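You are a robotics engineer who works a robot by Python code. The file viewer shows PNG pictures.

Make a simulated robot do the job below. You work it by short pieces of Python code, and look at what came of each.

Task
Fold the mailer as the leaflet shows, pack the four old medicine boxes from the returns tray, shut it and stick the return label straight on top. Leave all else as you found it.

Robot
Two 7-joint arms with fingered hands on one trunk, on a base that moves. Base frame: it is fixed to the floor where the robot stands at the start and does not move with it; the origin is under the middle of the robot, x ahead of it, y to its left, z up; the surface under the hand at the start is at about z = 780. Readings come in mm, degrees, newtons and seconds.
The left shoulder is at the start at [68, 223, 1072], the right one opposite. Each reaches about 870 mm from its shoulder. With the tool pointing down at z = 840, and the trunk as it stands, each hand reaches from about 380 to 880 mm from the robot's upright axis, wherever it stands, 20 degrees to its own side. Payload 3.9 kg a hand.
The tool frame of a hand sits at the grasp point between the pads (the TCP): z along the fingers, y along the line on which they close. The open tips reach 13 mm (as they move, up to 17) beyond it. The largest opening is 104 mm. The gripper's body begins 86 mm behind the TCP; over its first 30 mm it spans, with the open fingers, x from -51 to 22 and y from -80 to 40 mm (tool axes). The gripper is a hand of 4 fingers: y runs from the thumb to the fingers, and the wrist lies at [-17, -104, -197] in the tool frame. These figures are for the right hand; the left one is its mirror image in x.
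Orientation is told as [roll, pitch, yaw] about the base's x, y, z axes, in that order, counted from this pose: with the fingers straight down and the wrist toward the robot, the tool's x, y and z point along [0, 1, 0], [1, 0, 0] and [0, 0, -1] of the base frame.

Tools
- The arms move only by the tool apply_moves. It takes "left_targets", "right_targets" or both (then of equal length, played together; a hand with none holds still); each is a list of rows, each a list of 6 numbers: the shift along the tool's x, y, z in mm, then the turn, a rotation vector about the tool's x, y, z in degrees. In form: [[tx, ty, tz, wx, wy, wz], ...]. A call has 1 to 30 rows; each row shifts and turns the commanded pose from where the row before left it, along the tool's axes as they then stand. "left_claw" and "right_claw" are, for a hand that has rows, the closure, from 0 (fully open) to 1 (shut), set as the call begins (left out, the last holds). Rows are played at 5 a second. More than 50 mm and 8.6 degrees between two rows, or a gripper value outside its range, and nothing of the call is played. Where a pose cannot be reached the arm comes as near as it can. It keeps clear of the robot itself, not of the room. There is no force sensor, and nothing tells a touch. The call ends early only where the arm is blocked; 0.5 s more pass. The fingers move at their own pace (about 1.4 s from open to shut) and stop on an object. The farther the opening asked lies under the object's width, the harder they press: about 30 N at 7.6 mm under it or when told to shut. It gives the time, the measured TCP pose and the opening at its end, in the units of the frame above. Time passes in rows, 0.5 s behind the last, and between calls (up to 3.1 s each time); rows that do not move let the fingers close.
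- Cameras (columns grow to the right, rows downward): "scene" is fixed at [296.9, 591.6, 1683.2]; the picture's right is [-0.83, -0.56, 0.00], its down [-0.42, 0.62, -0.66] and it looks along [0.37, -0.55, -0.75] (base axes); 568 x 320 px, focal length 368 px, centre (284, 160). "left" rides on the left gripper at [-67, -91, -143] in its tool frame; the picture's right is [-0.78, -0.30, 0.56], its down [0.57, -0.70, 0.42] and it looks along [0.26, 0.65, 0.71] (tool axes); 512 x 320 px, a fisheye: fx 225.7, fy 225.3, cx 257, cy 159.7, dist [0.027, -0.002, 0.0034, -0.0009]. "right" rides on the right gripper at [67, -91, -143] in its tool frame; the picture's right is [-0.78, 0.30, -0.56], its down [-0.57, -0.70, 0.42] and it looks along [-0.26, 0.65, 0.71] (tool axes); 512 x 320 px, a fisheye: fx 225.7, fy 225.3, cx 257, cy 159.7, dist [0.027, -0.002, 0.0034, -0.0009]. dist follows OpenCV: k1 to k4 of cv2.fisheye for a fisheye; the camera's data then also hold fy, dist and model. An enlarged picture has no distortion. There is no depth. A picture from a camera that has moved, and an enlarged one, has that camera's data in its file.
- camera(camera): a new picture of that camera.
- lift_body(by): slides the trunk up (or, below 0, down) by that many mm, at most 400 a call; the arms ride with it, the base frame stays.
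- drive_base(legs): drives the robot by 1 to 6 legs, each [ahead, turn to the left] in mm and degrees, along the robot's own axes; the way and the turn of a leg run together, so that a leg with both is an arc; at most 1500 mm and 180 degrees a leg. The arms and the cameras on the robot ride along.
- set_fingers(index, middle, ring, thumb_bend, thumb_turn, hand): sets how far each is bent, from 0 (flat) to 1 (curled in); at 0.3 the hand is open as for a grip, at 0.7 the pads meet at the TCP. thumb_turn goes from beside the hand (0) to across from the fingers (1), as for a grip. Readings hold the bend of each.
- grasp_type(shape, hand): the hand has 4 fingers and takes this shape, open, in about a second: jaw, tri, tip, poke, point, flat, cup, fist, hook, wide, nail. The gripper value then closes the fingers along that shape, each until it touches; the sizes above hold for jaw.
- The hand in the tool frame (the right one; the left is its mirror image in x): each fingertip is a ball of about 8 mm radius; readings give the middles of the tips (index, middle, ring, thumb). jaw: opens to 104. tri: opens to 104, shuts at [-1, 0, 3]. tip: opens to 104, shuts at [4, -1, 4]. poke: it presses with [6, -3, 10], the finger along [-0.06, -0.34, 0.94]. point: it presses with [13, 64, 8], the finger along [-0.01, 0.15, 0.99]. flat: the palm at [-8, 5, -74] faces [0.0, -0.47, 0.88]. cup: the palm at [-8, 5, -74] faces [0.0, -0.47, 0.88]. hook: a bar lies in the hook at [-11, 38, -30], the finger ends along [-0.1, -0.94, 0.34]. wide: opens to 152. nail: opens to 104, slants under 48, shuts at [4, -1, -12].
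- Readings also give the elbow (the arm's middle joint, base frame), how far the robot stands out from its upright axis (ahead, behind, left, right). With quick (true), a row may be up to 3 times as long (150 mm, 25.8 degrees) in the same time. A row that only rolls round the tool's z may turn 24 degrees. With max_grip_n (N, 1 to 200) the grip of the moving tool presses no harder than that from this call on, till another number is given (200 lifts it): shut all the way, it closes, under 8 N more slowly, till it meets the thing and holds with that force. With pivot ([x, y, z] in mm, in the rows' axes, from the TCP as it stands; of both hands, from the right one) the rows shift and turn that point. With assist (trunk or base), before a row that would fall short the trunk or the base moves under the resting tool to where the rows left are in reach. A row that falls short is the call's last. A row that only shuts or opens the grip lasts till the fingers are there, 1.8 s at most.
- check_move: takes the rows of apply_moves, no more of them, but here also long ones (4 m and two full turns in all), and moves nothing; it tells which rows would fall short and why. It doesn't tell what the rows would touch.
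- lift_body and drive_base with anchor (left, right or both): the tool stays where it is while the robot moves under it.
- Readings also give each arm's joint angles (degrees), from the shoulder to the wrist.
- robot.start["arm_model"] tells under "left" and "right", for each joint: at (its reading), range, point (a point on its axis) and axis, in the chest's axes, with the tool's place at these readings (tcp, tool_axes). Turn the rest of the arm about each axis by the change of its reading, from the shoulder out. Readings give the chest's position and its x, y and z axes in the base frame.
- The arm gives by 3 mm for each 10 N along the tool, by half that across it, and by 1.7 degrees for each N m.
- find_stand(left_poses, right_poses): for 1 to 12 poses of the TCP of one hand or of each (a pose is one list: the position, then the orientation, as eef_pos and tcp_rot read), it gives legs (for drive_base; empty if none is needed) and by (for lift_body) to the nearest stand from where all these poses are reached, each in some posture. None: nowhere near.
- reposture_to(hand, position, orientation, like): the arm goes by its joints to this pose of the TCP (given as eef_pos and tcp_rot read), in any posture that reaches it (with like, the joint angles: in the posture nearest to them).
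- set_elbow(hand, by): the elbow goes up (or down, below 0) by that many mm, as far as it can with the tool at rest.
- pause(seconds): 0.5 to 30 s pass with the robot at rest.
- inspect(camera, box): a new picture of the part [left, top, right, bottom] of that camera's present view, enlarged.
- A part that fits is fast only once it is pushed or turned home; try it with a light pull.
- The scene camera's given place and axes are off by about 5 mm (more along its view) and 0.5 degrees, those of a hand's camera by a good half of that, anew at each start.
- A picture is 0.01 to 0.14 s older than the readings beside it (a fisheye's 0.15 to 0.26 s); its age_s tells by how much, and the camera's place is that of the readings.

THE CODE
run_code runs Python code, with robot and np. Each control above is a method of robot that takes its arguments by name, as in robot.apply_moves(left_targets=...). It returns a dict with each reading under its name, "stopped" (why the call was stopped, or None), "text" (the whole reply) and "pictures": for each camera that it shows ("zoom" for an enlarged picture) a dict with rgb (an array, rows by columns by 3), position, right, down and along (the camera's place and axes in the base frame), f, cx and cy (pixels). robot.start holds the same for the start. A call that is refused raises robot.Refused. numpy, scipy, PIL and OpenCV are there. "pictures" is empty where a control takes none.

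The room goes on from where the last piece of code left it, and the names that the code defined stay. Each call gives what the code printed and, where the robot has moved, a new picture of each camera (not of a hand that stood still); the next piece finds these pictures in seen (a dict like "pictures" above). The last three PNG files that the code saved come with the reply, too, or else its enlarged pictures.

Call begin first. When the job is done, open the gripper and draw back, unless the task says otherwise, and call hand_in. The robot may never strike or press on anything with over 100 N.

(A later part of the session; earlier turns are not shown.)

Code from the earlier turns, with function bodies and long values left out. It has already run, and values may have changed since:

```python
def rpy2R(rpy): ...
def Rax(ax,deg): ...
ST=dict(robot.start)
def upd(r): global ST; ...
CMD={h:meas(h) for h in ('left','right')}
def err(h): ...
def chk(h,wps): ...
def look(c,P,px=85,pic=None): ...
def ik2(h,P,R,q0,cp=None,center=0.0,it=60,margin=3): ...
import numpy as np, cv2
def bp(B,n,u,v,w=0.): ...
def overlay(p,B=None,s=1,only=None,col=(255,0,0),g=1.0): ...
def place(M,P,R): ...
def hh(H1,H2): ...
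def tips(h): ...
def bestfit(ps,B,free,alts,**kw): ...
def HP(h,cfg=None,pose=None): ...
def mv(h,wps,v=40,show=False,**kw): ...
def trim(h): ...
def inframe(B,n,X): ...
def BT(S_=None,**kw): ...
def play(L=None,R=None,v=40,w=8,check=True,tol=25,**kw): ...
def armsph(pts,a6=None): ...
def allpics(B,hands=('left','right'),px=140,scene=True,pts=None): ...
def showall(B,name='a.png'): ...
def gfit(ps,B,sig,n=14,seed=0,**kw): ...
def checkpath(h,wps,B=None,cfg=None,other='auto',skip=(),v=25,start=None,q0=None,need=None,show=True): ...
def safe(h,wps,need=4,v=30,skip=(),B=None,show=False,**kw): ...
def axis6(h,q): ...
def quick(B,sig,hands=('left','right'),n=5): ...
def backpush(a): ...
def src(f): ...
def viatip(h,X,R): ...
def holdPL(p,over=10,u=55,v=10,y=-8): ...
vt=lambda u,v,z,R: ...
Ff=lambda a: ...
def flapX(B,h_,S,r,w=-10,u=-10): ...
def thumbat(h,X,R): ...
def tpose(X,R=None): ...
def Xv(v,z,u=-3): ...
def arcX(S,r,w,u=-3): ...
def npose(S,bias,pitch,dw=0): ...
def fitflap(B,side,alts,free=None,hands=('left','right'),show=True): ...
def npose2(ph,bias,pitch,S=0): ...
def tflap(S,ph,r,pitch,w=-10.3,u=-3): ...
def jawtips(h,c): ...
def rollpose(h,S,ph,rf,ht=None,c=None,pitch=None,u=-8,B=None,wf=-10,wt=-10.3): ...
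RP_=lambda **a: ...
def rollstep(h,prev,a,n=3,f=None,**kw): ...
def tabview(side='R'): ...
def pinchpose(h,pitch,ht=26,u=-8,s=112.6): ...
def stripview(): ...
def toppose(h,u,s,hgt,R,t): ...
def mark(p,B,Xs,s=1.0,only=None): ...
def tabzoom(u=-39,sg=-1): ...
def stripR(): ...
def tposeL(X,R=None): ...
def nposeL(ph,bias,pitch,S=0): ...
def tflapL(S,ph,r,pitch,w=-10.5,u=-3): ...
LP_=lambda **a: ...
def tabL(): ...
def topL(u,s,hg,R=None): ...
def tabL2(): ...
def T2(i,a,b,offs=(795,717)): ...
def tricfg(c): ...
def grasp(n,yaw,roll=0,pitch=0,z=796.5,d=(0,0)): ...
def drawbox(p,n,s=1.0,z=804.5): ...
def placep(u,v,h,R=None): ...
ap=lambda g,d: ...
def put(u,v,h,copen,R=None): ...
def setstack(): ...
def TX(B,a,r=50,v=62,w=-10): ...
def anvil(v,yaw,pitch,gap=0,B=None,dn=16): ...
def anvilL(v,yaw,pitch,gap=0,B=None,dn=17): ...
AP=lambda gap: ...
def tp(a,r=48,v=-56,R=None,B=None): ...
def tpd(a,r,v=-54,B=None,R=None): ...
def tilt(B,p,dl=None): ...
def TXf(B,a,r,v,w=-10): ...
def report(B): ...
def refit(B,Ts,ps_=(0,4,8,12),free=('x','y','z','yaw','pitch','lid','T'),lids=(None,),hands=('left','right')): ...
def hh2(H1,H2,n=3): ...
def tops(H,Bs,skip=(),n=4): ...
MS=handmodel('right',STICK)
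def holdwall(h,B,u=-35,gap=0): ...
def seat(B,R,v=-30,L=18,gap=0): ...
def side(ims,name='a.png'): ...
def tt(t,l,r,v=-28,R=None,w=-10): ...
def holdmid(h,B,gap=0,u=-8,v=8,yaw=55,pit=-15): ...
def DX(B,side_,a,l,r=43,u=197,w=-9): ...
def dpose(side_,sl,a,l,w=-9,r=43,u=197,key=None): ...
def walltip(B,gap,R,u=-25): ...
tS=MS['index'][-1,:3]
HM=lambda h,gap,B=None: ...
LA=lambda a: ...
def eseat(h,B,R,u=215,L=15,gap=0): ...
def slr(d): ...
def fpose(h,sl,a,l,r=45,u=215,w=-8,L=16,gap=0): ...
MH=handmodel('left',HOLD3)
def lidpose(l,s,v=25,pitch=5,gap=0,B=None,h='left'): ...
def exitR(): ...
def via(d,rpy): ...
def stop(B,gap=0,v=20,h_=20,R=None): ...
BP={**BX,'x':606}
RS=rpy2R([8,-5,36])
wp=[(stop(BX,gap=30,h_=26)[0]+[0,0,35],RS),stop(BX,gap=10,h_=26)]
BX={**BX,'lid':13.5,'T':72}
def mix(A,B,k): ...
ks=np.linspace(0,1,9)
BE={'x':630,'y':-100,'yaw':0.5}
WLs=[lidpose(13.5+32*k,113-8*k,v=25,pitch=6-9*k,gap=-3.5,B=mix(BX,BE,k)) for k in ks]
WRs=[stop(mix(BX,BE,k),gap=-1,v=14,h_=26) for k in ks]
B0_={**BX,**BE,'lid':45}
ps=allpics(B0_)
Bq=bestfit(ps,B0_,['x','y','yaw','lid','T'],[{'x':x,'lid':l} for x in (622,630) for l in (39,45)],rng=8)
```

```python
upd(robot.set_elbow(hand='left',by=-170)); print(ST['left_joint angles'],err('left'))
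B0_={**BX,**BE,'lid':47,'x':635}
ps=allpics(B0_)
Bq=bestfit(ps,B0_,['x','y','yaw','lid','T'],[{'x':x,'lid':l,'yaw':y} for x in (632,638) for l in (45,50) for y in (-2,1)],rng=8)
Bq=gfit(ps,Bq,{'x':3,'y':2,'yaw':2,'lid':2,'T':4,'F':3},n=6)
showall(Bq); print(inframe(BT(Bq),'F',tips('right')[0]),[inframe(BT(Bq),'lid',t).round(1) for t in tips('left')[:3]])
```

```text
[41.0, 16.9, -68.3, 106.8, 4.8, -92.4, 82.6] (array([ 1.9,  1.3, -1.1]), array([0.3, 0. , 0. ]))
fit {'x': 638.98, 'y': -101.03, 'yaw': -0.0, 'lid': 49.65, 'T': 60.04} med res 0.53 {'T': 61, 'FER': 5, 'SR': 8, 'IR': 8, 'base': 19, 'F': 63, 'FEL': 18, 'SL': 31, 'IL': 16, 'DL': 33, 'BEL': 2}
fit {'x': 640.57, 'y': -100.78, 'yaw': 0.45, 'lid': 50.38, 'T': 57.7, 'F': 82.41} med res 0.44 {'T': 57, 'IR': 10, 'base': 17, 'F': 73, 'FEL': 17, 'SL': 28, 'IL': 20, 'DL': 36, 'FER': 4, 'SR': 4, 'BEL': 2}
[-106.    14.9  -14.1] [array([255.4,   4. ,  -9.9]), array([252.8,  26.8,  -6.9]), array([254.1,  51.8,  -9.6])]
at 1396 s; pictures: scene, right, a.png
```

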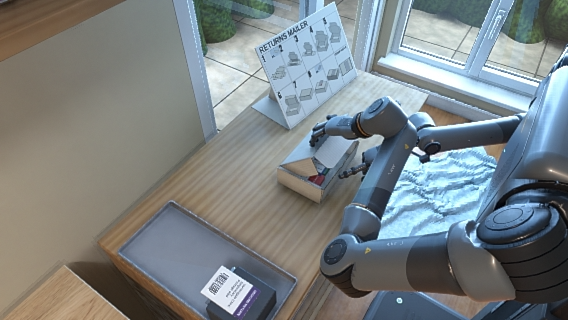

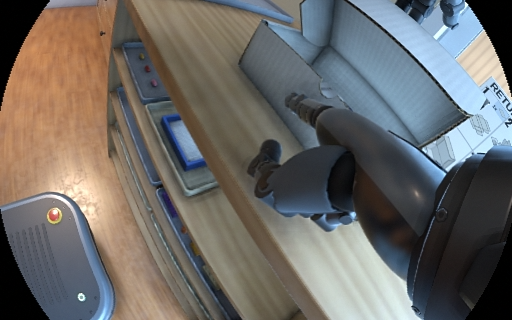

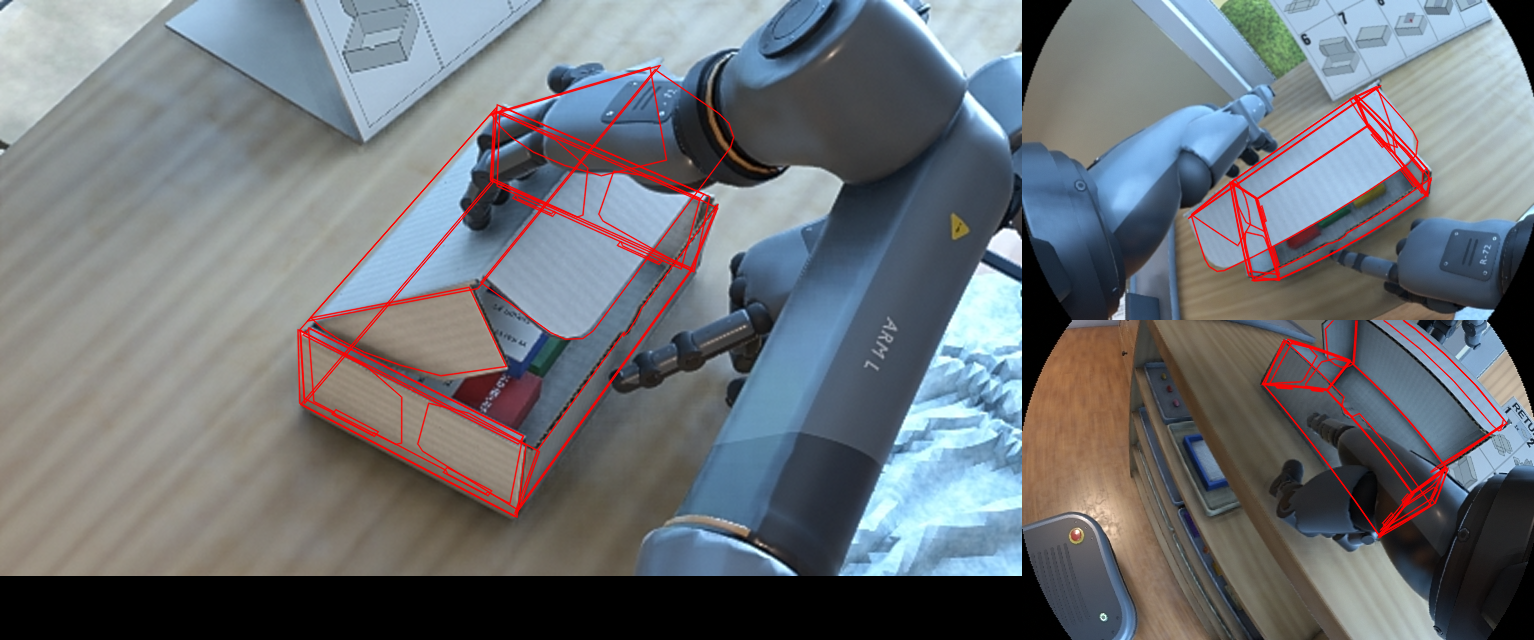

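```python
ps=allpics(Bq,pts=[bp(Bq,'T',320,80),bp(Bq,'T',320,-80),bp(Bq,'F',-130,100),bp(Bq,'F',-130,-100),bp(Bq,'lid',200,100),bp(Bq,'DR',220,-140)],px=120)
p1=look('scene',bp(Bq,'base',-20,80,90),px=80); ps.append(p1)
Bq2=gfit(ps,Bq,{'x':2,'y':2,'yaw':1,'lid':2,'T':4,'F':3,'B':1.5,'DL':3,'DR':3},n=8)
p2=look('right',bp(Bq,'DL',220,140),px=120); p3=look('left',bp(Bq,'F',-130,-100),px=100)
side([overlay(p1,Bq2,1.5),overlay(p2,Bq2,1.0),overlay(p3,Bq2,1.0)])
```

```text
fit {'x': 641.31, 'y': -101.91, 'yaw': 0.46, 'lid': 45.57, 'T': 68.9, 'F': 81.63, 'B': 91.66, 'DL': 92.01, 'DR': 94.14} med res 0.45 {'T': 159, 'DL': 122, 'FER': 5, 'IR': 24, 'base': 22, 'F': 115, 'FEL': 30, 'SL': 32, 'IL': 38, 'SR': 9, 'BEL': 6, 'DR': 7}
at 1396 s; pictures: a.png
```

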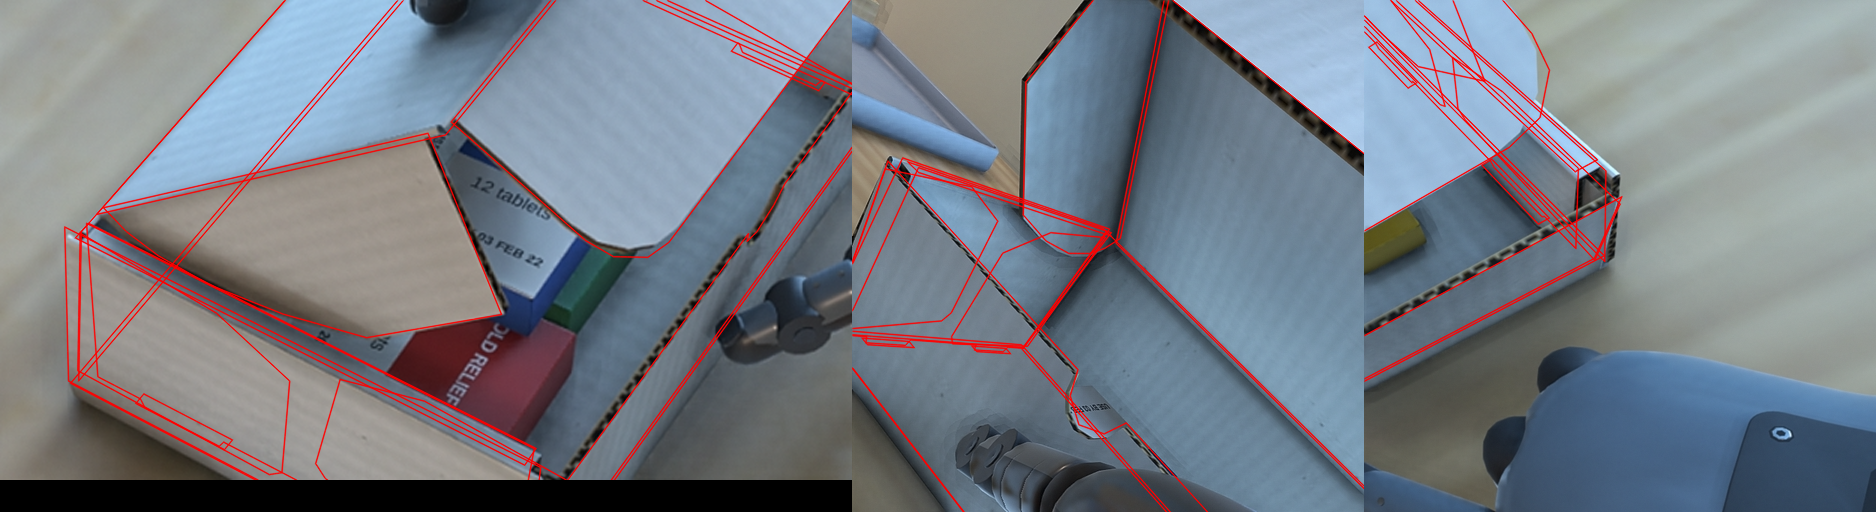

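```python
BX={**Bq2,'x':640,'y':-101.3,'yaw':0.3,'lid':47,'T':66,'F':85,'B':90.5,'DL':95,'DR':95}; setstack()
print([inframe(BT(),'lid',t).round(1) for t in tips('left')[:3]], CMD['left'][0], lidpose(47,110,v=25,pitch=-3,gap=-3.5)[0])
RG=rpy2R([8,-20,32])
def guide(l,t,r=42,v=10,w=-8,B=None,R=None):
    R=RG if R is None else R; return bp(BT(B or BX,lid=l,T=t),'T',287+r,v,w)-R@tS,R
qq=np.array(ST['right_joint angles'])
for l,t in ((47,66),(51,80),(56,92),(61,101),(64,104),(69,104)):
    P,R=guide(l,t); Bl=BT(lid=l,T=t); qq,e,_,mg=ik2('right',P,R,qq,center=0.1,it=80); H=place(MS,P,R); H['arm']=armsph(*axis6('right',qq))
    PL_=lidpose(l,110,pitch=-3,gap=-3.5); HL_=HP('left',pose=PL_)
    print(l,t,P.round(),inframe(BT(),'base',bp(Bl,'T',349,0,-3)).round(),round(e,1),np.round(qq),'hh %.0f'%hh(H,HL_),hh2(H,HL_,1),tops(H,[Bl]))
Pc=CMD['right']; G0=guide(47,66,w=-24)
wpG=[(Pc[0]+[-35,0,10],Pc[1]),(np.array([Pc[0][0]-45,G0[0][1],G0[0][2]+10]),RG),(G0[0]+[-15,0,10],RG),G0]
print(np.round(checkpath('right',wpG))); print(chk('right',wpG)[:160])
```

```text
[array([253.2,   4.5,  -9.5]), array([250.7,  27.3,  -6.5]), array([252.1,  52.3,  -9.2])] [577.5 -86.2 931. ] [576.4 -87.4 929.9]
47 66 [ 505. -146.  880.] [-91.  -0. 142.] 0.0 [-18.  64. -32. 132.  15. -20.  34.] hh 39 [(39.5, 'index', 'thumb')] [(-2.0, ('index', 'T')), (6.0, ('ring', 'T')), (13.6, ('middle', 'T')), (29.2, ('thumb', 'T'))]
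51 80 [ 503. -146.  860.] [-87.  -0. 117.] 0.0 [-14.  67. -39. 127.  -2. -14.  52.] hh 48 [(47.7, 'index', 'index')] [(-2.0, ('index', 'T')), (9.9, ('ring', 'T')), (17.4, ('middle', 'T')), (33.6, ('index', 'lid'))]
56 92 [ 504. -146.  840.] [-81.  -0.  95.] 0.0 [-13.  65. -42. 122.  -7. -11.  55.] hh 47 [(46.6, 'index', 'index')] [(-2.0, ('index', 'T')), (15.3, ('ring', 'T')), (22.8, ('middle', 'T')), (26.6, ('ring', 'F'))]
61 101 [ 506. -146.  823.] [-74.  -0.  78.] 0.0 [-12.  62. -43. 119.  -7. -10.  54.] hh 44 [(43.7, 'index', 'index')] [(-2.0, ('index', 'T')), (14.6, ('ring', 'F')), (20.3, ('ring', 'T')), (21.4, ('middle', 'F'))]
64 104 [ 507. -146.  815.] [-71.  -0.  69.] 0.0 [-12.  61. -43. 118.  -7.  -9.  53.] hh 43 [(42.5, 'index', 'index')] [(-2.0, ('index', 'T')), (11.7, ('ring', 'F')), (16.1, ('index', 'F')), (19.1, ('middle', 'F'))]
69 104 [ 505. -146.  802.] [-71.  -0.  56.] 0.0 [-12.  59. -43. 115.  -7.  -8.  51.] hh 43 [(42.6, 'index', 'index')] [(-2.0, ('index', 'T')), (3.7, ('index', 'F')), (13.8, ('ring', 'F')), (21.3, ('middle', 'F'))]
right path: ik 0.3 margin 3 j2 74 hh 29 | ring/T 12@9 index/T 14@9 thumb/table 16@0 middle/table 17@0 ring/table 18@0 of 9
[-14.  73. -38. 132.  -5. -15.  59.]
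every row is in reach
right fingertips at the last pose, as now bent (base frame): [[564.0, -92.0, 962.0], [488.0, -176.0, 943.0], [495.0, -194.0, 944.0], [508.
at 1396 s; pictures: scene
```

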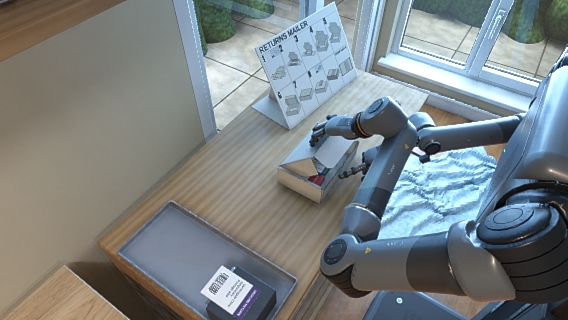

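```python
def full(h,pose=None,q0=None):
    pose=pose or CMD[h]; q,e,_,mg=ik2(h,*pose,np.array(ST[h+'_joint angles'] if q0 is None else q0),center=0.0,it=60); H=HP(h,pose=pose); H['arm']=armsph(*axis6(h,q)); return H
RG=rpy2R([8,-22,34])
for l,t in ((47,66),(56,92),(69,104)):
    print(hh2(full('right',guide(l,t,v=0)),full('left',lidpose(l,110,pitch=-3,gap=-3.5)),3))
G0=guide(47,66,w=-22,v=0)
wpG=[(Pc[0]+[-30,-5,10],Pc[1]),(np.array([Pc[0][0]-25,G0[0][1]-15,G0[0][2]]),RG),(G0[0]+[-12,0,4],RG),G0]
print([hh2(full('right',w),full('left'),1) for w in wpG])
safe('right',wpG,v=25,need=6); trim('right'); print(ST['right_joint angles'],err('right'),err('left'))
Bq=quick(BX,{'x':2,'y':2,'yaw':1,'lid':2,'T':4},n=5); showall(Bq); print(inframe(BT(Bq),'T',tips('right')[0]))
```

```text
[(41.5, 'index', 'thumb'), (45.7, 'index', 'index'), (55.6, 'index', 'palm')]
[(46.2, 'index', 'index'), (51.9, 'index', 'middle'), (61.9, 'index', 'thumb')]
[(42.2, 'index', 'index'), (47.3, 'index', 'middle'), (60.8, 'index', 'ring')]
[[(108.2, 'arm', 'arm')], [(60.7, 'index', 'thumb')], [(34.2, 'index', 'thumb')], [(33.3, 'index', 'thumb')]]
right path: ik 0.0 margin 11 j2 74 hh 33 | ring/T 7@14 index/T 12@14 thumb/table 13@0 middle/table 15@0 middle/T 15@14 of 14
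[-25.9, 52.1, -17.6, 136.2, 43.2, -28.6, -0.9] (array([-0.5,  0.1,  0.2]), array([0. , 0.1, 0. ])) (array([ 1.7,  0.9, -0.6]), array([0.3, 0. , 0. ]))
fit {'x': 644.71, 'y': -99.72, 'yaw': 2.47, 'lid': 50.12, 'T': 47.03} med res 0.43 {'T': 86, 'FER': 1, 'IR': 2, 'F': 29, 'SL': 2, 'DL': 33, 'FEL': 18, 'IL': 32, 'base': 19, 'BEL': 16}
[332.6   1.2 -16.3]
at 1400 s; pictures: scene, right, a.png
```

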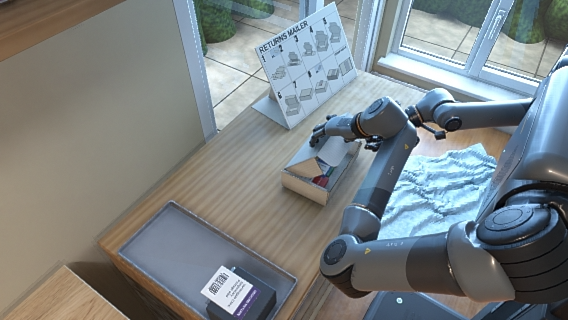

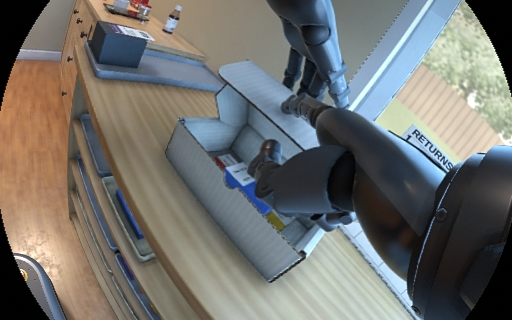

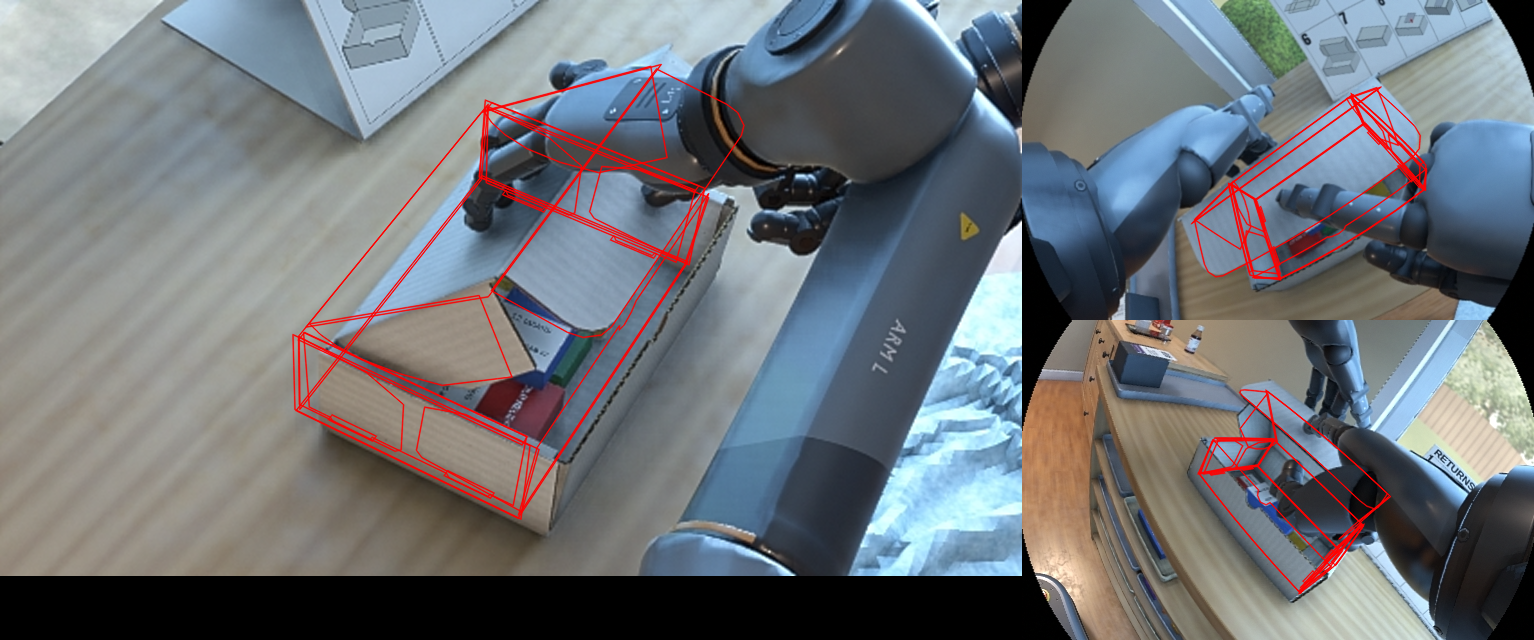

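```python
B0_={**BX,'x':620,'lid':40,'T':70}
ps=allpics(B0_)
Bq=bestfit(ps,B0_,['x','y','yaw','lid','T'],[{'x':x,'lid':l} for x in (614,620,626) for l in (36,42)],rng=8)
Bq=gfit(ps,{**Bq,'pitch':0},{'x':2,'y':2,'z':1,'pitch':1.5,'yaw':1,'lid':2,'T':4},n=6)
showall(Bq); print(inframe(BT(Bq),'T',tips('right')[0]),[inframe(BT(Bq),'lid',t).round(1) for t in tips('left')[:3]],ST['left_fingertips'],ST['right_fingertips'][0])
```

```text
fit {'x': 623.31, 'y': -100.95, 'yaw': 1.53, 'lid': 42.57, 'T': 66.39} med res 0.49 {'T': 70, 'F': 87, 'FEL': 27, 'SL': 28, 'IL': 42, 'DL': 75, 'base': 20, 'BEL': 20, 'FER': 6, 'SR': 11, 'IR': 12}
fit {'x': 625.99, 'y': -99.12, 'z': 781.47, 'pitch': -0.27, 'yaw': 2.41, 'lid': 41.12, 'T': 68.82} med res 0.38 {'T': 87, 'base': 26, 'F': 89, 'FEL': 27, 'SL': 31, 'IL': 43, 'DL': 74, 'IR': 16, 'BEL': 19, 'FER': 7, 'SR': 7}
[330.2  -0.3  -9.6] [array([244.2,   2. , -11.1]), array([240.8,  23.8,  -9.6]), array([241.6,  47.9, -11.5])] [[-11.7, 59.5, 1.9], [10.3, 59.7, 4.3], [34.3, 59.9, 1.1], [-40.7, 56.5, -46.9]] [16.8, 94.6, -24.8]
at 1400 s; pictures: a.png
```

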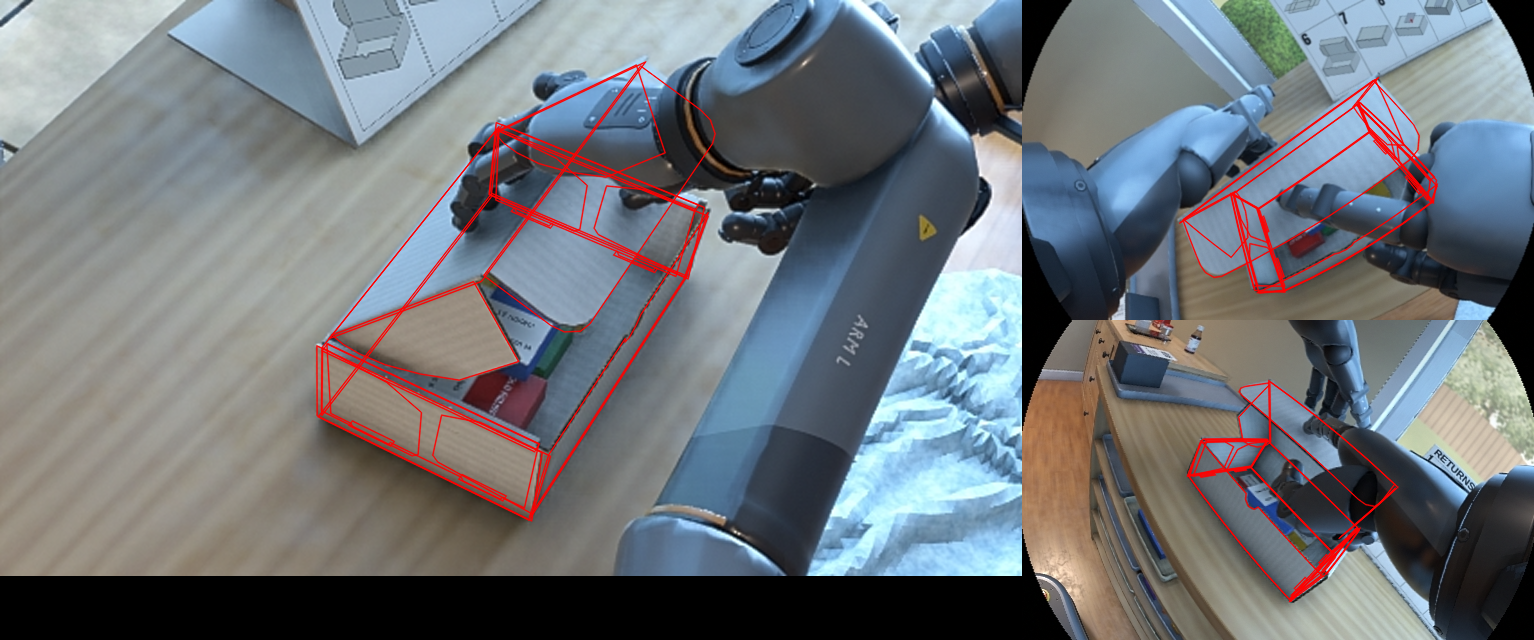

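```python
BX={**BX,'x':624,'y':-100.3,'yaw':1.7,'lid':42,'T':67}; setstack()
BXl={**BX,'yaw':0.8}
print(CMD['left'][0],lidpose(42,100,v=24,pitch=-3,gap=-2,B=BXl)[0],CMD['right'][0],guide(42,67,r=43,v=0)[0])
seq=[(43,69),(45,74),(48,80),(51,86),(54,92)]
play(L=[lidpose(l,100,v=24,pitch=-3,gap=-3,B=BXl) for l,t in seq],R=[guide(l,t,r=43,v=0,w=-7) for l,t in seq],v=20,show=False)
B0_={**BX,'lid':54,'T':90}
def fit2(B0_,xs=(-6,0,6),Ts=(-8,0),free=('x','y','yaw','lid','T')):
    ps=allpics(B0_,pts=[bp(B0_,'T',320,80),bp(B0_,'T',320,-80),bp(B0_,'F',-110,100),bp(B0_,'F',-110,-100),bp(B0_,'lid',200,100),bp(B0_,'lid',200,-100)])
    b=bestfit(ps,B0_,list(free),[{'x':B0_['x']+d,'lid':B0_['lid']+d*0.3,'T':B0_['T']+t} for d in xs for t in Ts],rng=8)
    return b
Bq=fit2(B0_); showall(Bq); print(inframe(BT(Bq),'T',tips('right')[0]),[inframe(BT(Bq),'lid',t).round(1) for t in tips('left')[:3]],err('left'),err('right'))
```

```text
[577.5 -86.2 931. ] [575.3 -87.7 929.9] [ 502.8 -156.7  889.7] [ 499.7 -157.3  888.4]
fit {'x': 627.94, 'y': -102.43, 'yaw': 1.6, 'lid': 56.65, 'T': 79.27} med res 0.48 {'T': 106, 'SR': 2, 'F': 44, 'FEL': 25, 'SL': 33, 'IL': 23, 'DL': 53, 'FER': 1, 'IR': 1, 'DR': 1, 'BEL': 8}
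[325.1   1.7  -4.7] [array([248.5,   4. , -11.7]), array([244.8,  27.5, -10.8]), array([246.7,  50.8, -12. ])] (array([-0.4,  0.7,  0.4]), array([ 0.2, -0.1,  0.3])) (array([ 0.1, -1. ,  1.1]), array([ 0.1, -0.2,  0.1]))
at 1404 s; pictures: scene, right, left, a.png
```

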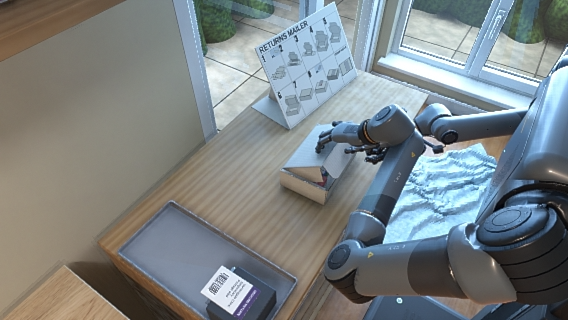

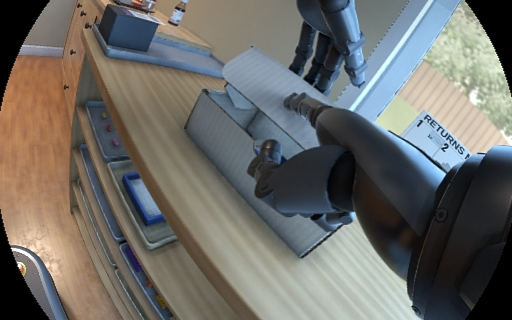

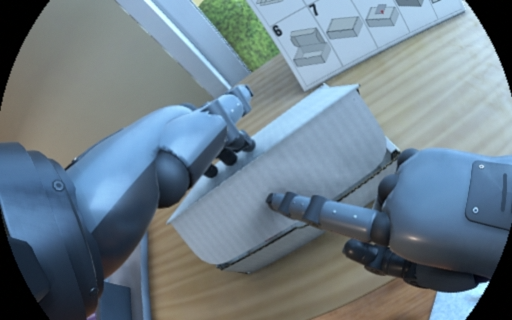

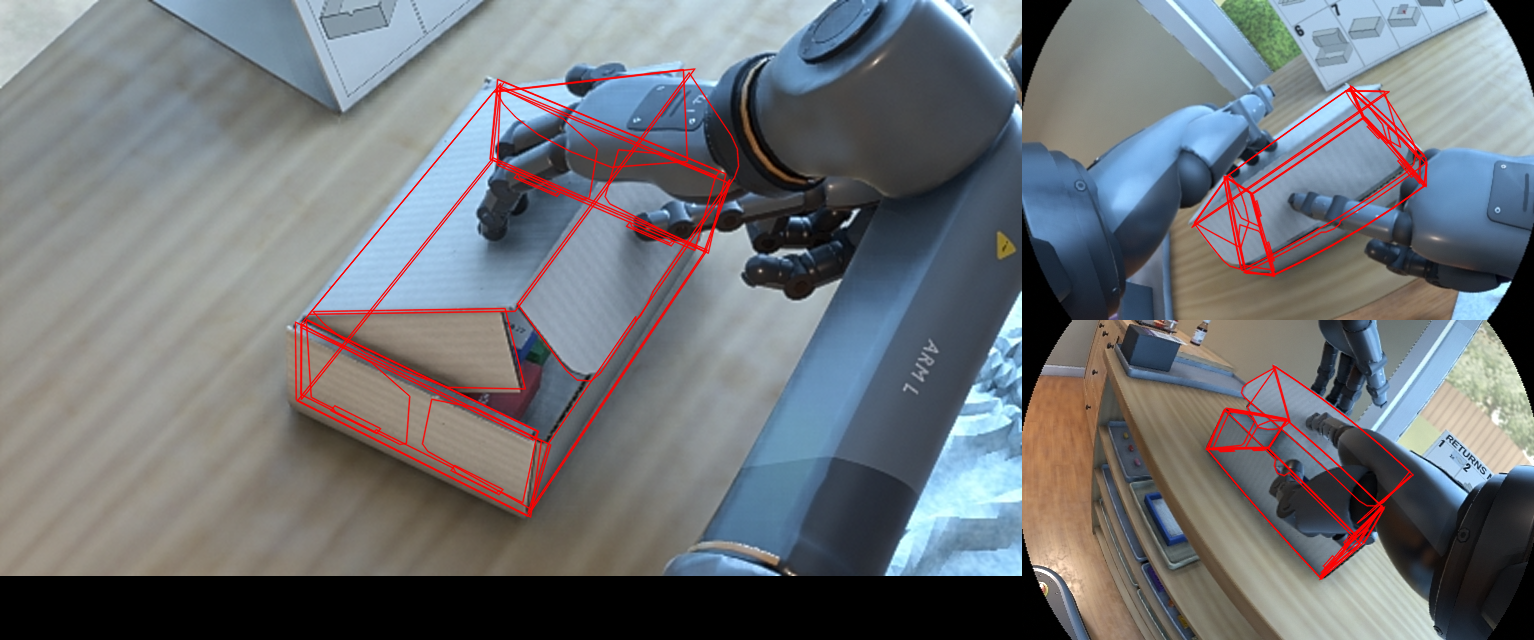

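```python
B0_={**Bq,'x':633,'lid':57,'T':78}
Bq=fit2(B0_,xs=(-2,2),Ts=(-3,3)); 
BX={**Bq}; setstack()
def backstop(B,gap=0,h_=48,v=0,pitch=8):
    R=Rax('z',B['yaw'])@rpy2R([-3.5,pitch,0]); return bp(BT(B),'B',74.3+h_,v,-11-gap)-R@MH['middle'][-1,:3],R
for h_,pit in ((48,8),(52,14),(40,14),(55,0)):
    W=backstop(BX,h_=h_,pitch=pit); print(h_,pit,W[0].round(),tops(HP('left',pose=W),[BT(lid=l) for l in (50,57,66)],n=5),hh2(full('left',W),full('right'),1))
Pc=CMD['left']; Wb=backstop(BX,gap=12,h_=50,pitch=12)
wpB=[(Pc[0]+[8,0,12],Pc[1]),(Pc[0]+[50,-8,5],Pc[1]),(Wb[0]+[0,0,50],Wb[1]),Wb]
print(np.round(checkpath('left',wpB,B=BT(lid=54)))); print(chk('left',wpB)[:160]); showall(BX)
```

```text
fit {'x': 632.5, 'y': -100.32, 'yaw': 2.68, 'lid': 57.92, 'T': 73.68} med res 0.58 {'T': 89, 'SR': 3, 'F': 24, 'FEL': 14, 'SL': 31, 'IL': 10, 'DL': 36, 'FER': 1, 'IR': 3, 'BEL': 2}
48 8 [ 658. -110.  842.] [(-4.1, ('index', 'B')), (-3.9, ('index', 'lid')), (0.4, ('ring', 'B')), (0.9, ('ring', 'lid')), (1.0, ('middle', 'B'))] [(52.2, 'arm', 'index')]
52 14 [ 659. -110.  853.] [(-1.3, ('index', 'B')), (-0.8, ('index', 'lid')), (1.0, ('middle', 'B')), (1.1, ('ring', 'B')), (2.8, ('ring', 'lid'))] [(76.6, 'arm', 'index')]
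40 14 [ 659. -110.  841.] [(-2.6, ('index', 'B')), (-2.3, ('index', 'lid')), (1.0, ('middle', 'B')), (1.1, ('ring', 'B')), (2.9, ('ring', 'lid'))] [(65.0, 'arm', 'index')]
55 0 [ 656. -110.  841.] [(-4.7, ('index', 'B')), (-4.5, ('index', 'lid')), (-3.1, ('palm', 'lid')), (-2.7, ('palm', 'T')), (-1.3, ('ring', 'B'))] [(35.6, 'arm', 'index')]
left path: ik 0.0 margin 21 j2 14 hh 64 | middle/lid 8@0 index/lid 8@0 index/B 10@7 ring/lid 10@0 middle/B 13@7 of 7
[ 51.   5. -63.  70.  24. -76.  74.]
every row is in reach
left fingertips at the last pose, as now bent (base frame): [[728.0, -116.0, 834.0], [728.0, -93.0, 831.0], [726.0, -69.0, 833.0], [737.0,
at 1404 s; pictures: scene, a.png
```

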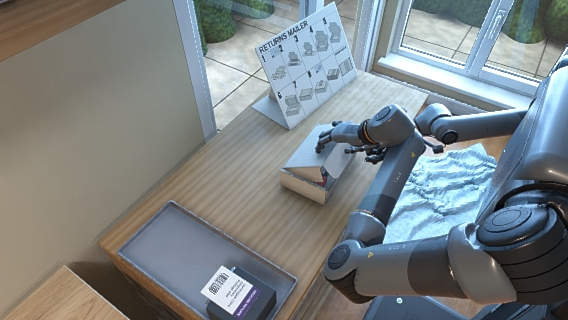

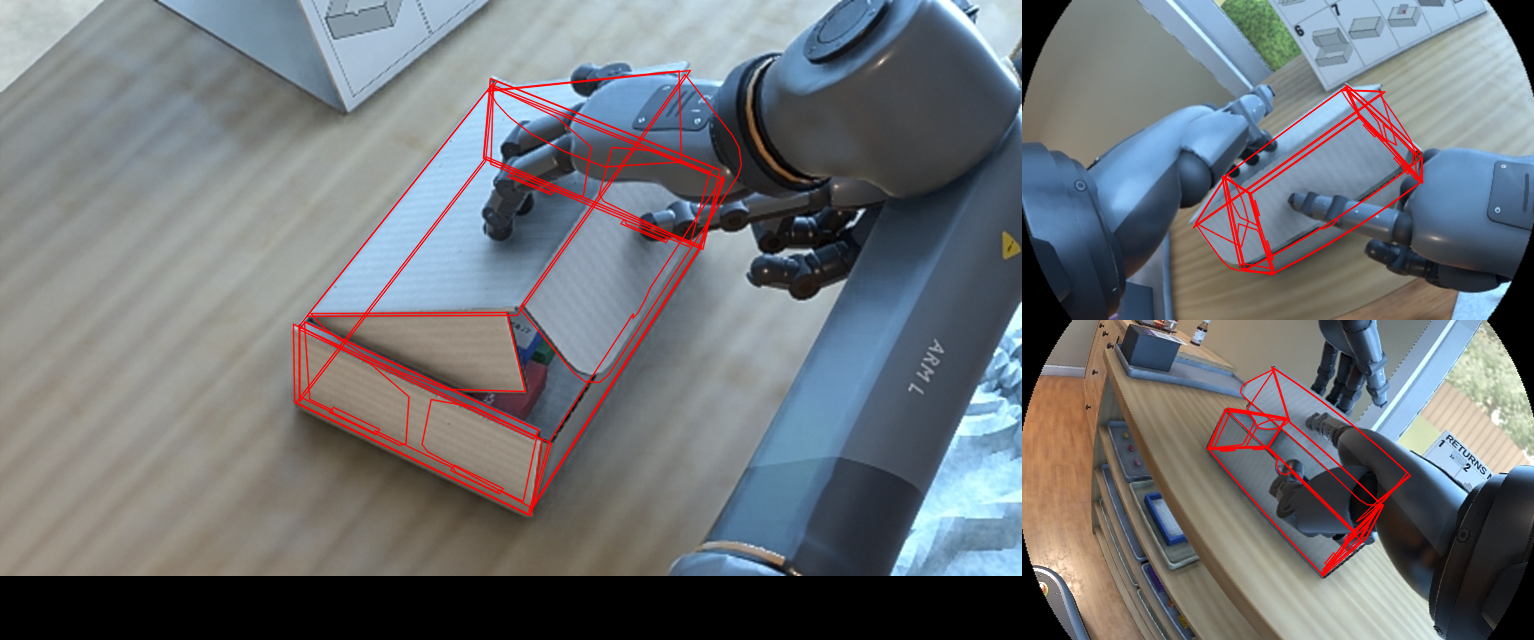

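```python
mv('left',[(Pc[0]+[4,0,6],Pc[1]),(Pc[0]+[12,0,16],Pc[1]),(Pc[0]+[55,-8,14],rpy2R([-3.5,6,1]))],v=15)
Bq=fit2({**BX,'lid':55,'T':78},xs=(-4,2,8),Ts=(-3,5)); showall(Bq); print(inframe(BT(Bq),'T',tips('right')[0]),[inframe(BT(Bq),'lid',t).round(1) for t in tips('left')[:3]],err('right'))
```

```text
fit {'x': 630.09, 'y': -101.05, 'yaw': 0.63, 'lid': 56.26, 'T': 72.8} med res 0.33 {'T': 43, 'FEL': 14, 'SL': 9, 'IL': 10, 'DL': 38, 'BER': 3, 'IR': 3, 'SR': 1, 'F': 16, 'BEL': 1}
[329.6  -2.3   1.7] [array([206.6,  -5.8, -40.5]), array([205.2,  17.7, -38.9]), array([205.4,  41. , -40.2])] (array([ 0.3, -0.6,  1.4]), array([0. , 0.1, 0.1]))
at 1406 s; pictures: scene, left, a.png
```

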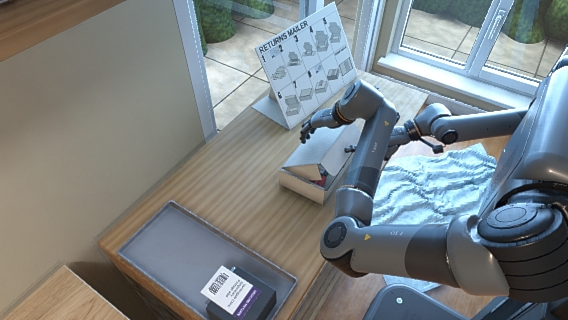

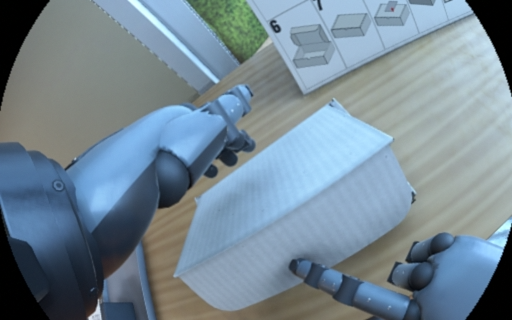

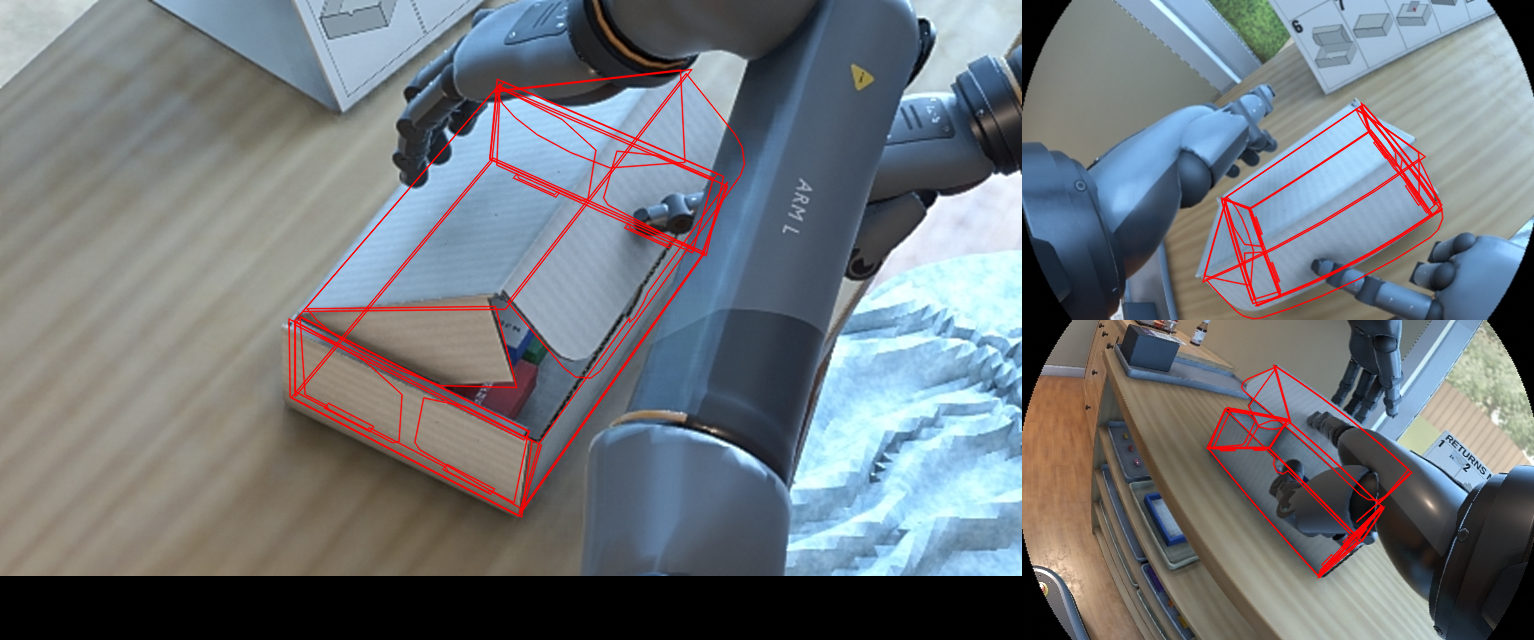

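```python
def fit3(B0_,xs=(-3,3),ls=(-3,3),Ts=(-5,5),free=('x','y','yaw','lid','T')):
    ps=allpics(B0_,pts=[bp(B0_,'T',320,80),bp(B0_,'T',320,-80),bp(B0_,'F',-110,100),bp(B0_,'F',-110,-100),bp(B0_,'lid',200,100),bp(B0_,'lid',200,-100)])
    b=bestfit(ps,B0_,list(free),[{'x':B0_['x']+d,'lid':B0_['lid']+l,'T':B0_['T']+t} for d in xs for t in Ts for l in ls],rng=8)
    return gfit(ps,b,{k:{'x':2,'y':1.5,'yaw':1,'lid':2,'T':3,'F':2,'B':1}[k] for k in free},n=4)
Bq=fit3({**BX,'x':634,'lid':51,'T':80,'yaw':1.8}); showall(Bq); print(inframe(BT(Bq),'T',tips('right')[0]))
```

```text
fit {'x': 630.14, 'y': -101.28, 'yaw': 0.72, 'lid': 54.68, 'T': 81.88} med res 0.42 {'T': 81, 'FEL': 27, 'SL': 16, 'IL': 23, 'DL': 52, 'BER': 2, 'SR': 2, 'IR': 4, 'F': 30, 'BEL': 2}
fit {'x': 630.04, 'y': -101.41, 'yaw': 0.7, 'lid': 54.68, 'T': 81.92} med res 0.43 {'T': 80, 'FEL': 24, 'SL': 14, 'IL': 22, 'DL': 53, 'BER': 3, 'SR': 2, 'IR': 4, 'F': 32, 'BEL': 4}
[333.5  -1.8  -3.3]
at 1406 s; pictures: a.png
```

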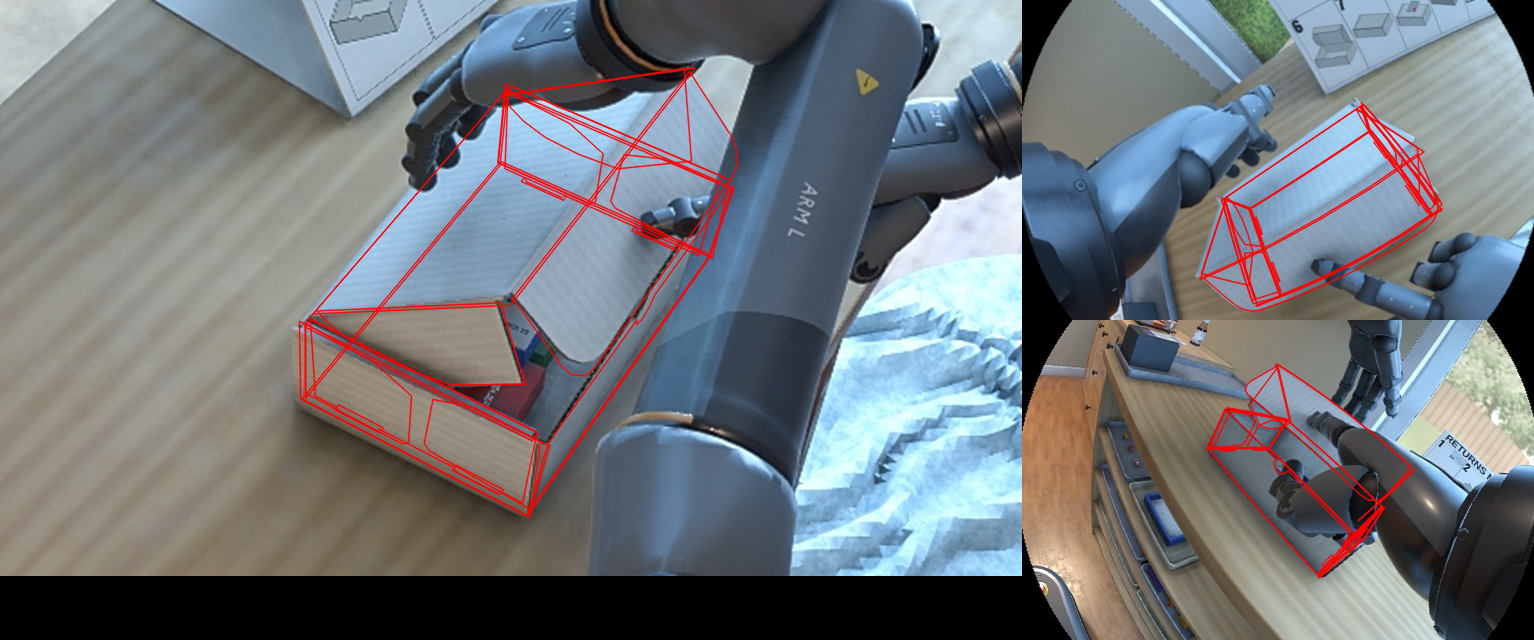

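```python
B0_={**Bq,'x':633,'lid':53,'T':80,'B':88,'yaw':1.5}
ps=allpics(B0_,pts=[bp(B0_,'T',320,80),bp(B0_,'T',320,-80),bp(B0_,'F',-110,100),bp(B0_,'F',-110,-100),bp(B0_,'lid',200,100),bp(B0_,'lid',200,-100)])
Bq=bestfit(ps,B0_,['x','y','yaw','lid','T','B'],[{'x':x,'lid':l,'T':t,'B':b} for x in (632,636) for l in (50,54) for t in (76,83) for b in (87,90)],rng=8)
p1=look('scene',bp(Bq,'base',0,80,80),px=90); p2=look('left',bp(Bq,'lid',260,0),px=230); p3=look('right',bp(Bq,'T',330,80),px=140)
side([overlay(p1,Bq,1.4),overlay(p2,Bq,1.0),overlay(p3,Bq,1.0)]); print(inframe(BT(Bq),'T',tips('right')[0]))
```

```text
fit {'x': 629.69, 'y': -101.26, 'yaw': 0.62, 'lid': 56.57, 'T': 79.95, 'B': 89.05} med res 0.36 {'T': 77, 'FEL': 24, 'SL': 14, 'IL': 21, 'DL': 55, 'BER': 3, 'SR': 2, 'IR': 3, 'F': 32, 'BEL': 7}
[333.4  -2.1  -3.2]
at 1406 s; pictures: a.png
```

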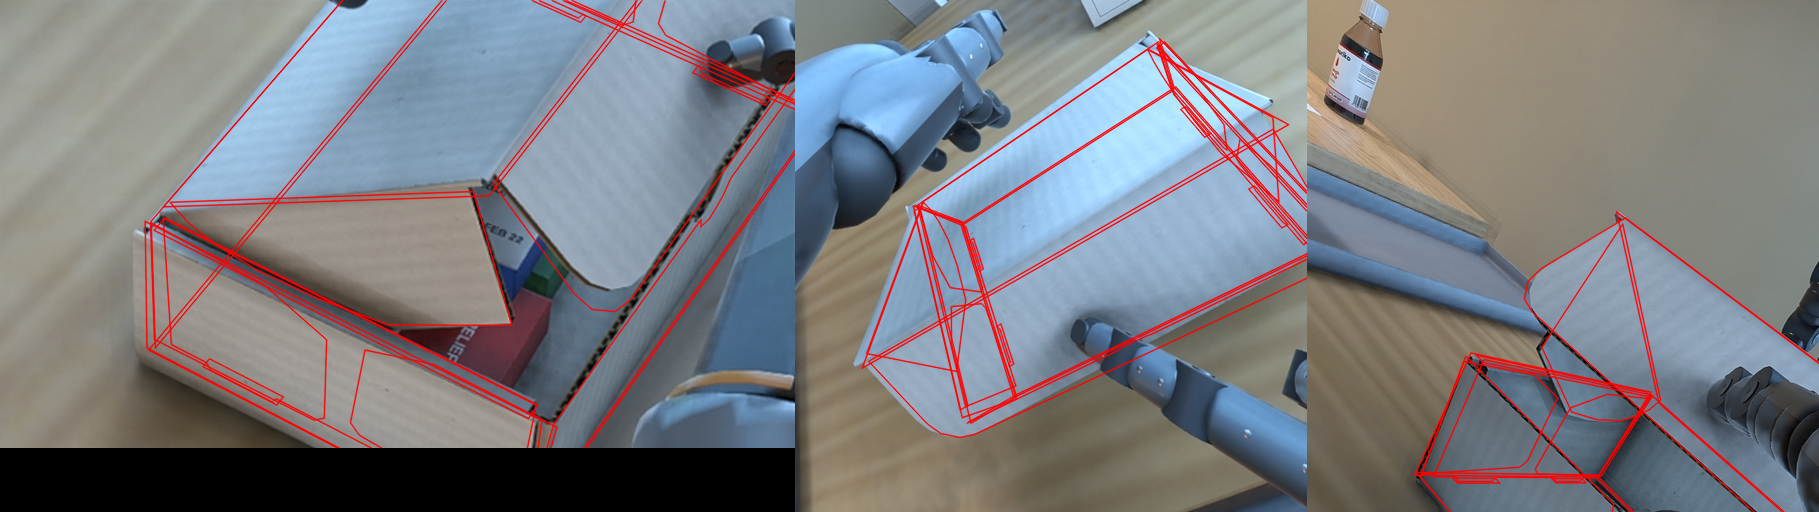

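```python
B0_={**Bq,'x':634,'y':-99,'lid':54,'T':76,'B':89,'yaw':1.5}
ps2=[p1,p2,look('scene',bp(Bq,'base',0,-60,90),px=90),look('left',bp(Bq,'lid',230,-100),px=110),look('left',bp(Bq,'lid',230,100),px=110)]
Bq=bestfit(ps2,B0_,['x','y','yaw','lid','T'],[{'x':x,'lid':l,'T':t,'yaw':b} for x in (632,636) for l in (51,55) for t in (72,79) for b in (1,3)],rng=12)
side([overlay(p1,Bq,1.4),overlay(p2,Bq,1.0),overlay(p3,Bq,1.0)]); print(inframe(BT(Bq),'T',tips('right')[0]))
```

```text
fit {'x': 634.26, 'y': -99.66, 'yaw': 2.71, 'lid': 54.49, 'T': 74.61} med res 0.44 {'T': 49, 'FEL': 3, 'SL': 11, 'IL': 1, 'DL': 20, 'BER': 4, 'SR': 2, 'IR': 2}
[342.1  -0.6   1.5]
at 1406 s; pictures: a.png
```

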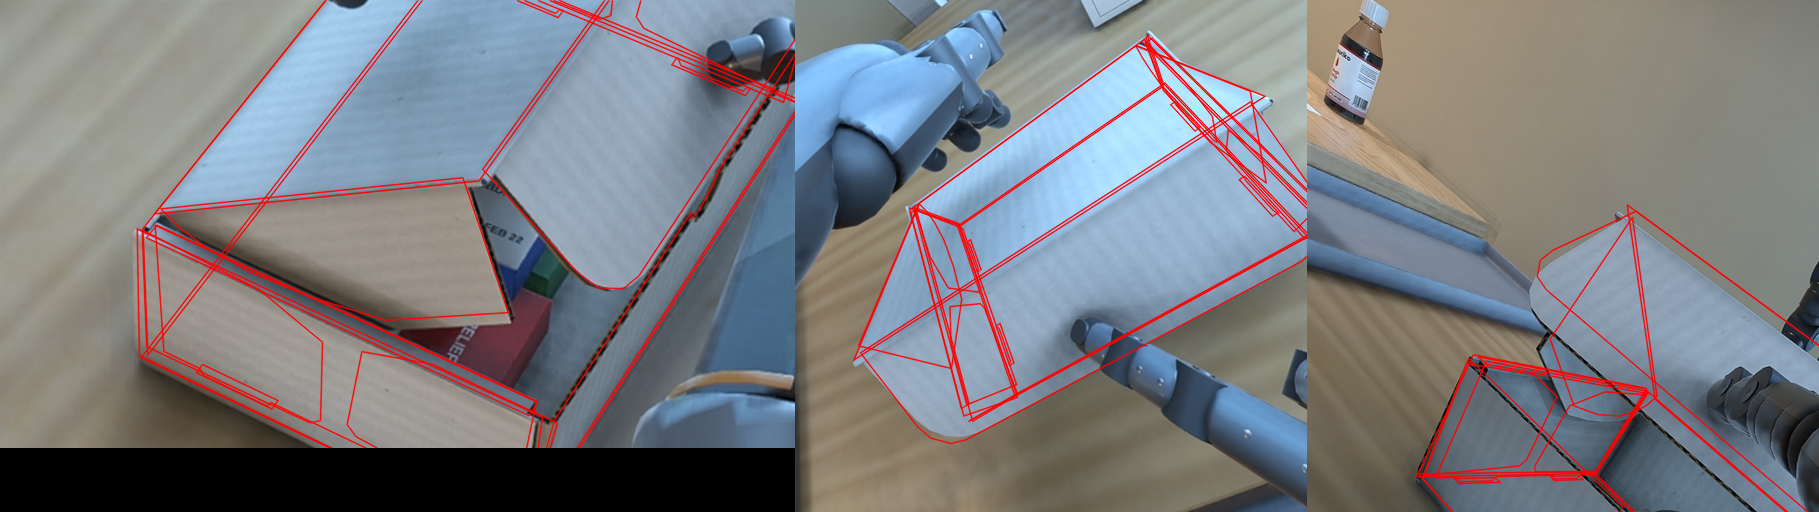

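```python
BX={**Bq,'x':632.5,'y':-100.3,'yaw':1.8,'lid':55.5,'T':78,'B':89.5}; setstack()
Wb=backstop(BX,gap=14,h_=50,pitch=12)
safe('left',[(Wb[0]+[0,0,50],Wb[1]),Wb],v=25,need=5)
mv('left',[backstop(BX,gap=1,h_=50,pitch=12)],v=10); print([inframe(BT(),'B',t).round(1) for t in tips('left')[:3]],err('left'))
PG0=CMD['right']; Xg0=guide(55.5,78,r=46,v=0)[0]
def gi(l,t,r=46): return PG0[0]+guide(l,t,r=r,v=0)[0]-Xg0,PG0[1]
mv('right',[gi(56,84),gi(57,91),gi(58,98),gi(59,104)],v=15)
def views(B,name='a.png'):
    p1=look('scene',bp(B,'base',-30,80,80),px=90); p2=look('left',bp(B,'lid',260,0),px=230); p3=look('right',bp(B,'F',-135,60),px=130)
    side([overlay(p1,None,1.4),overlay(p2,None,1.0),overlay(p3,None,1.0)],name)
Bq=fit3({**BX,'lid':59,'T':96}); views(Bq); print(inframe(BT(Bq),'T',tips('right')[0]),err('right'),err('left'),inframe(BT(Bq),'base',bp(BT(Bq),'T',349,0,-3)))
```

```text
left path: ik 0.0 margin 26 j2 12 hh 70 | index/B 11@8 index/lid 11@8 middle/B 15@7 ring/B 15@7 ring/lid 15@7 of 8
[array([127.6, -19.2, -11.8]), array([124.6,   3.9, -10.4]), array([125.8,  27.2, -11.1])] (array([-0.7,  3.6, -0.3]), array([ 0.3, -0.1,  0.1]))
fit {'x': 635.35, 'y': -98.08, 'yaw': 1.88, 'lid': 60.23, 'T': 96.1} med res 0.43 {'FEL': 10, 'SL': 21, 'IL': 7, 'DL': 33, 'F': 21, 'T': 40, 'SR': 2, 'BER': 3, 'IR': 2}
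fit {'x': 635.29, 'y': -97.79, 'yaw': 1.87, 'lid': 60.22, 'T': 96.23} med res 0.40 {'FEL': 11, 'SL': 22, 'IL': 7, 'DL': 33, 'F': 19, 'T': 37, 'SR': 2, 'BER': 1, 'IR': 2}
[335.7  -2.1  -1.8] (array([ 0. ,  0. , -0.1]), array([ 0.1, -0.3,  0.3])) (array([-1.8,  4. , -1.8]), array([ 0.3, -0.1,  0.1])) [-77.2   0.   84.2]
at 1411 s; pictures: scene, right, left, a.png
```

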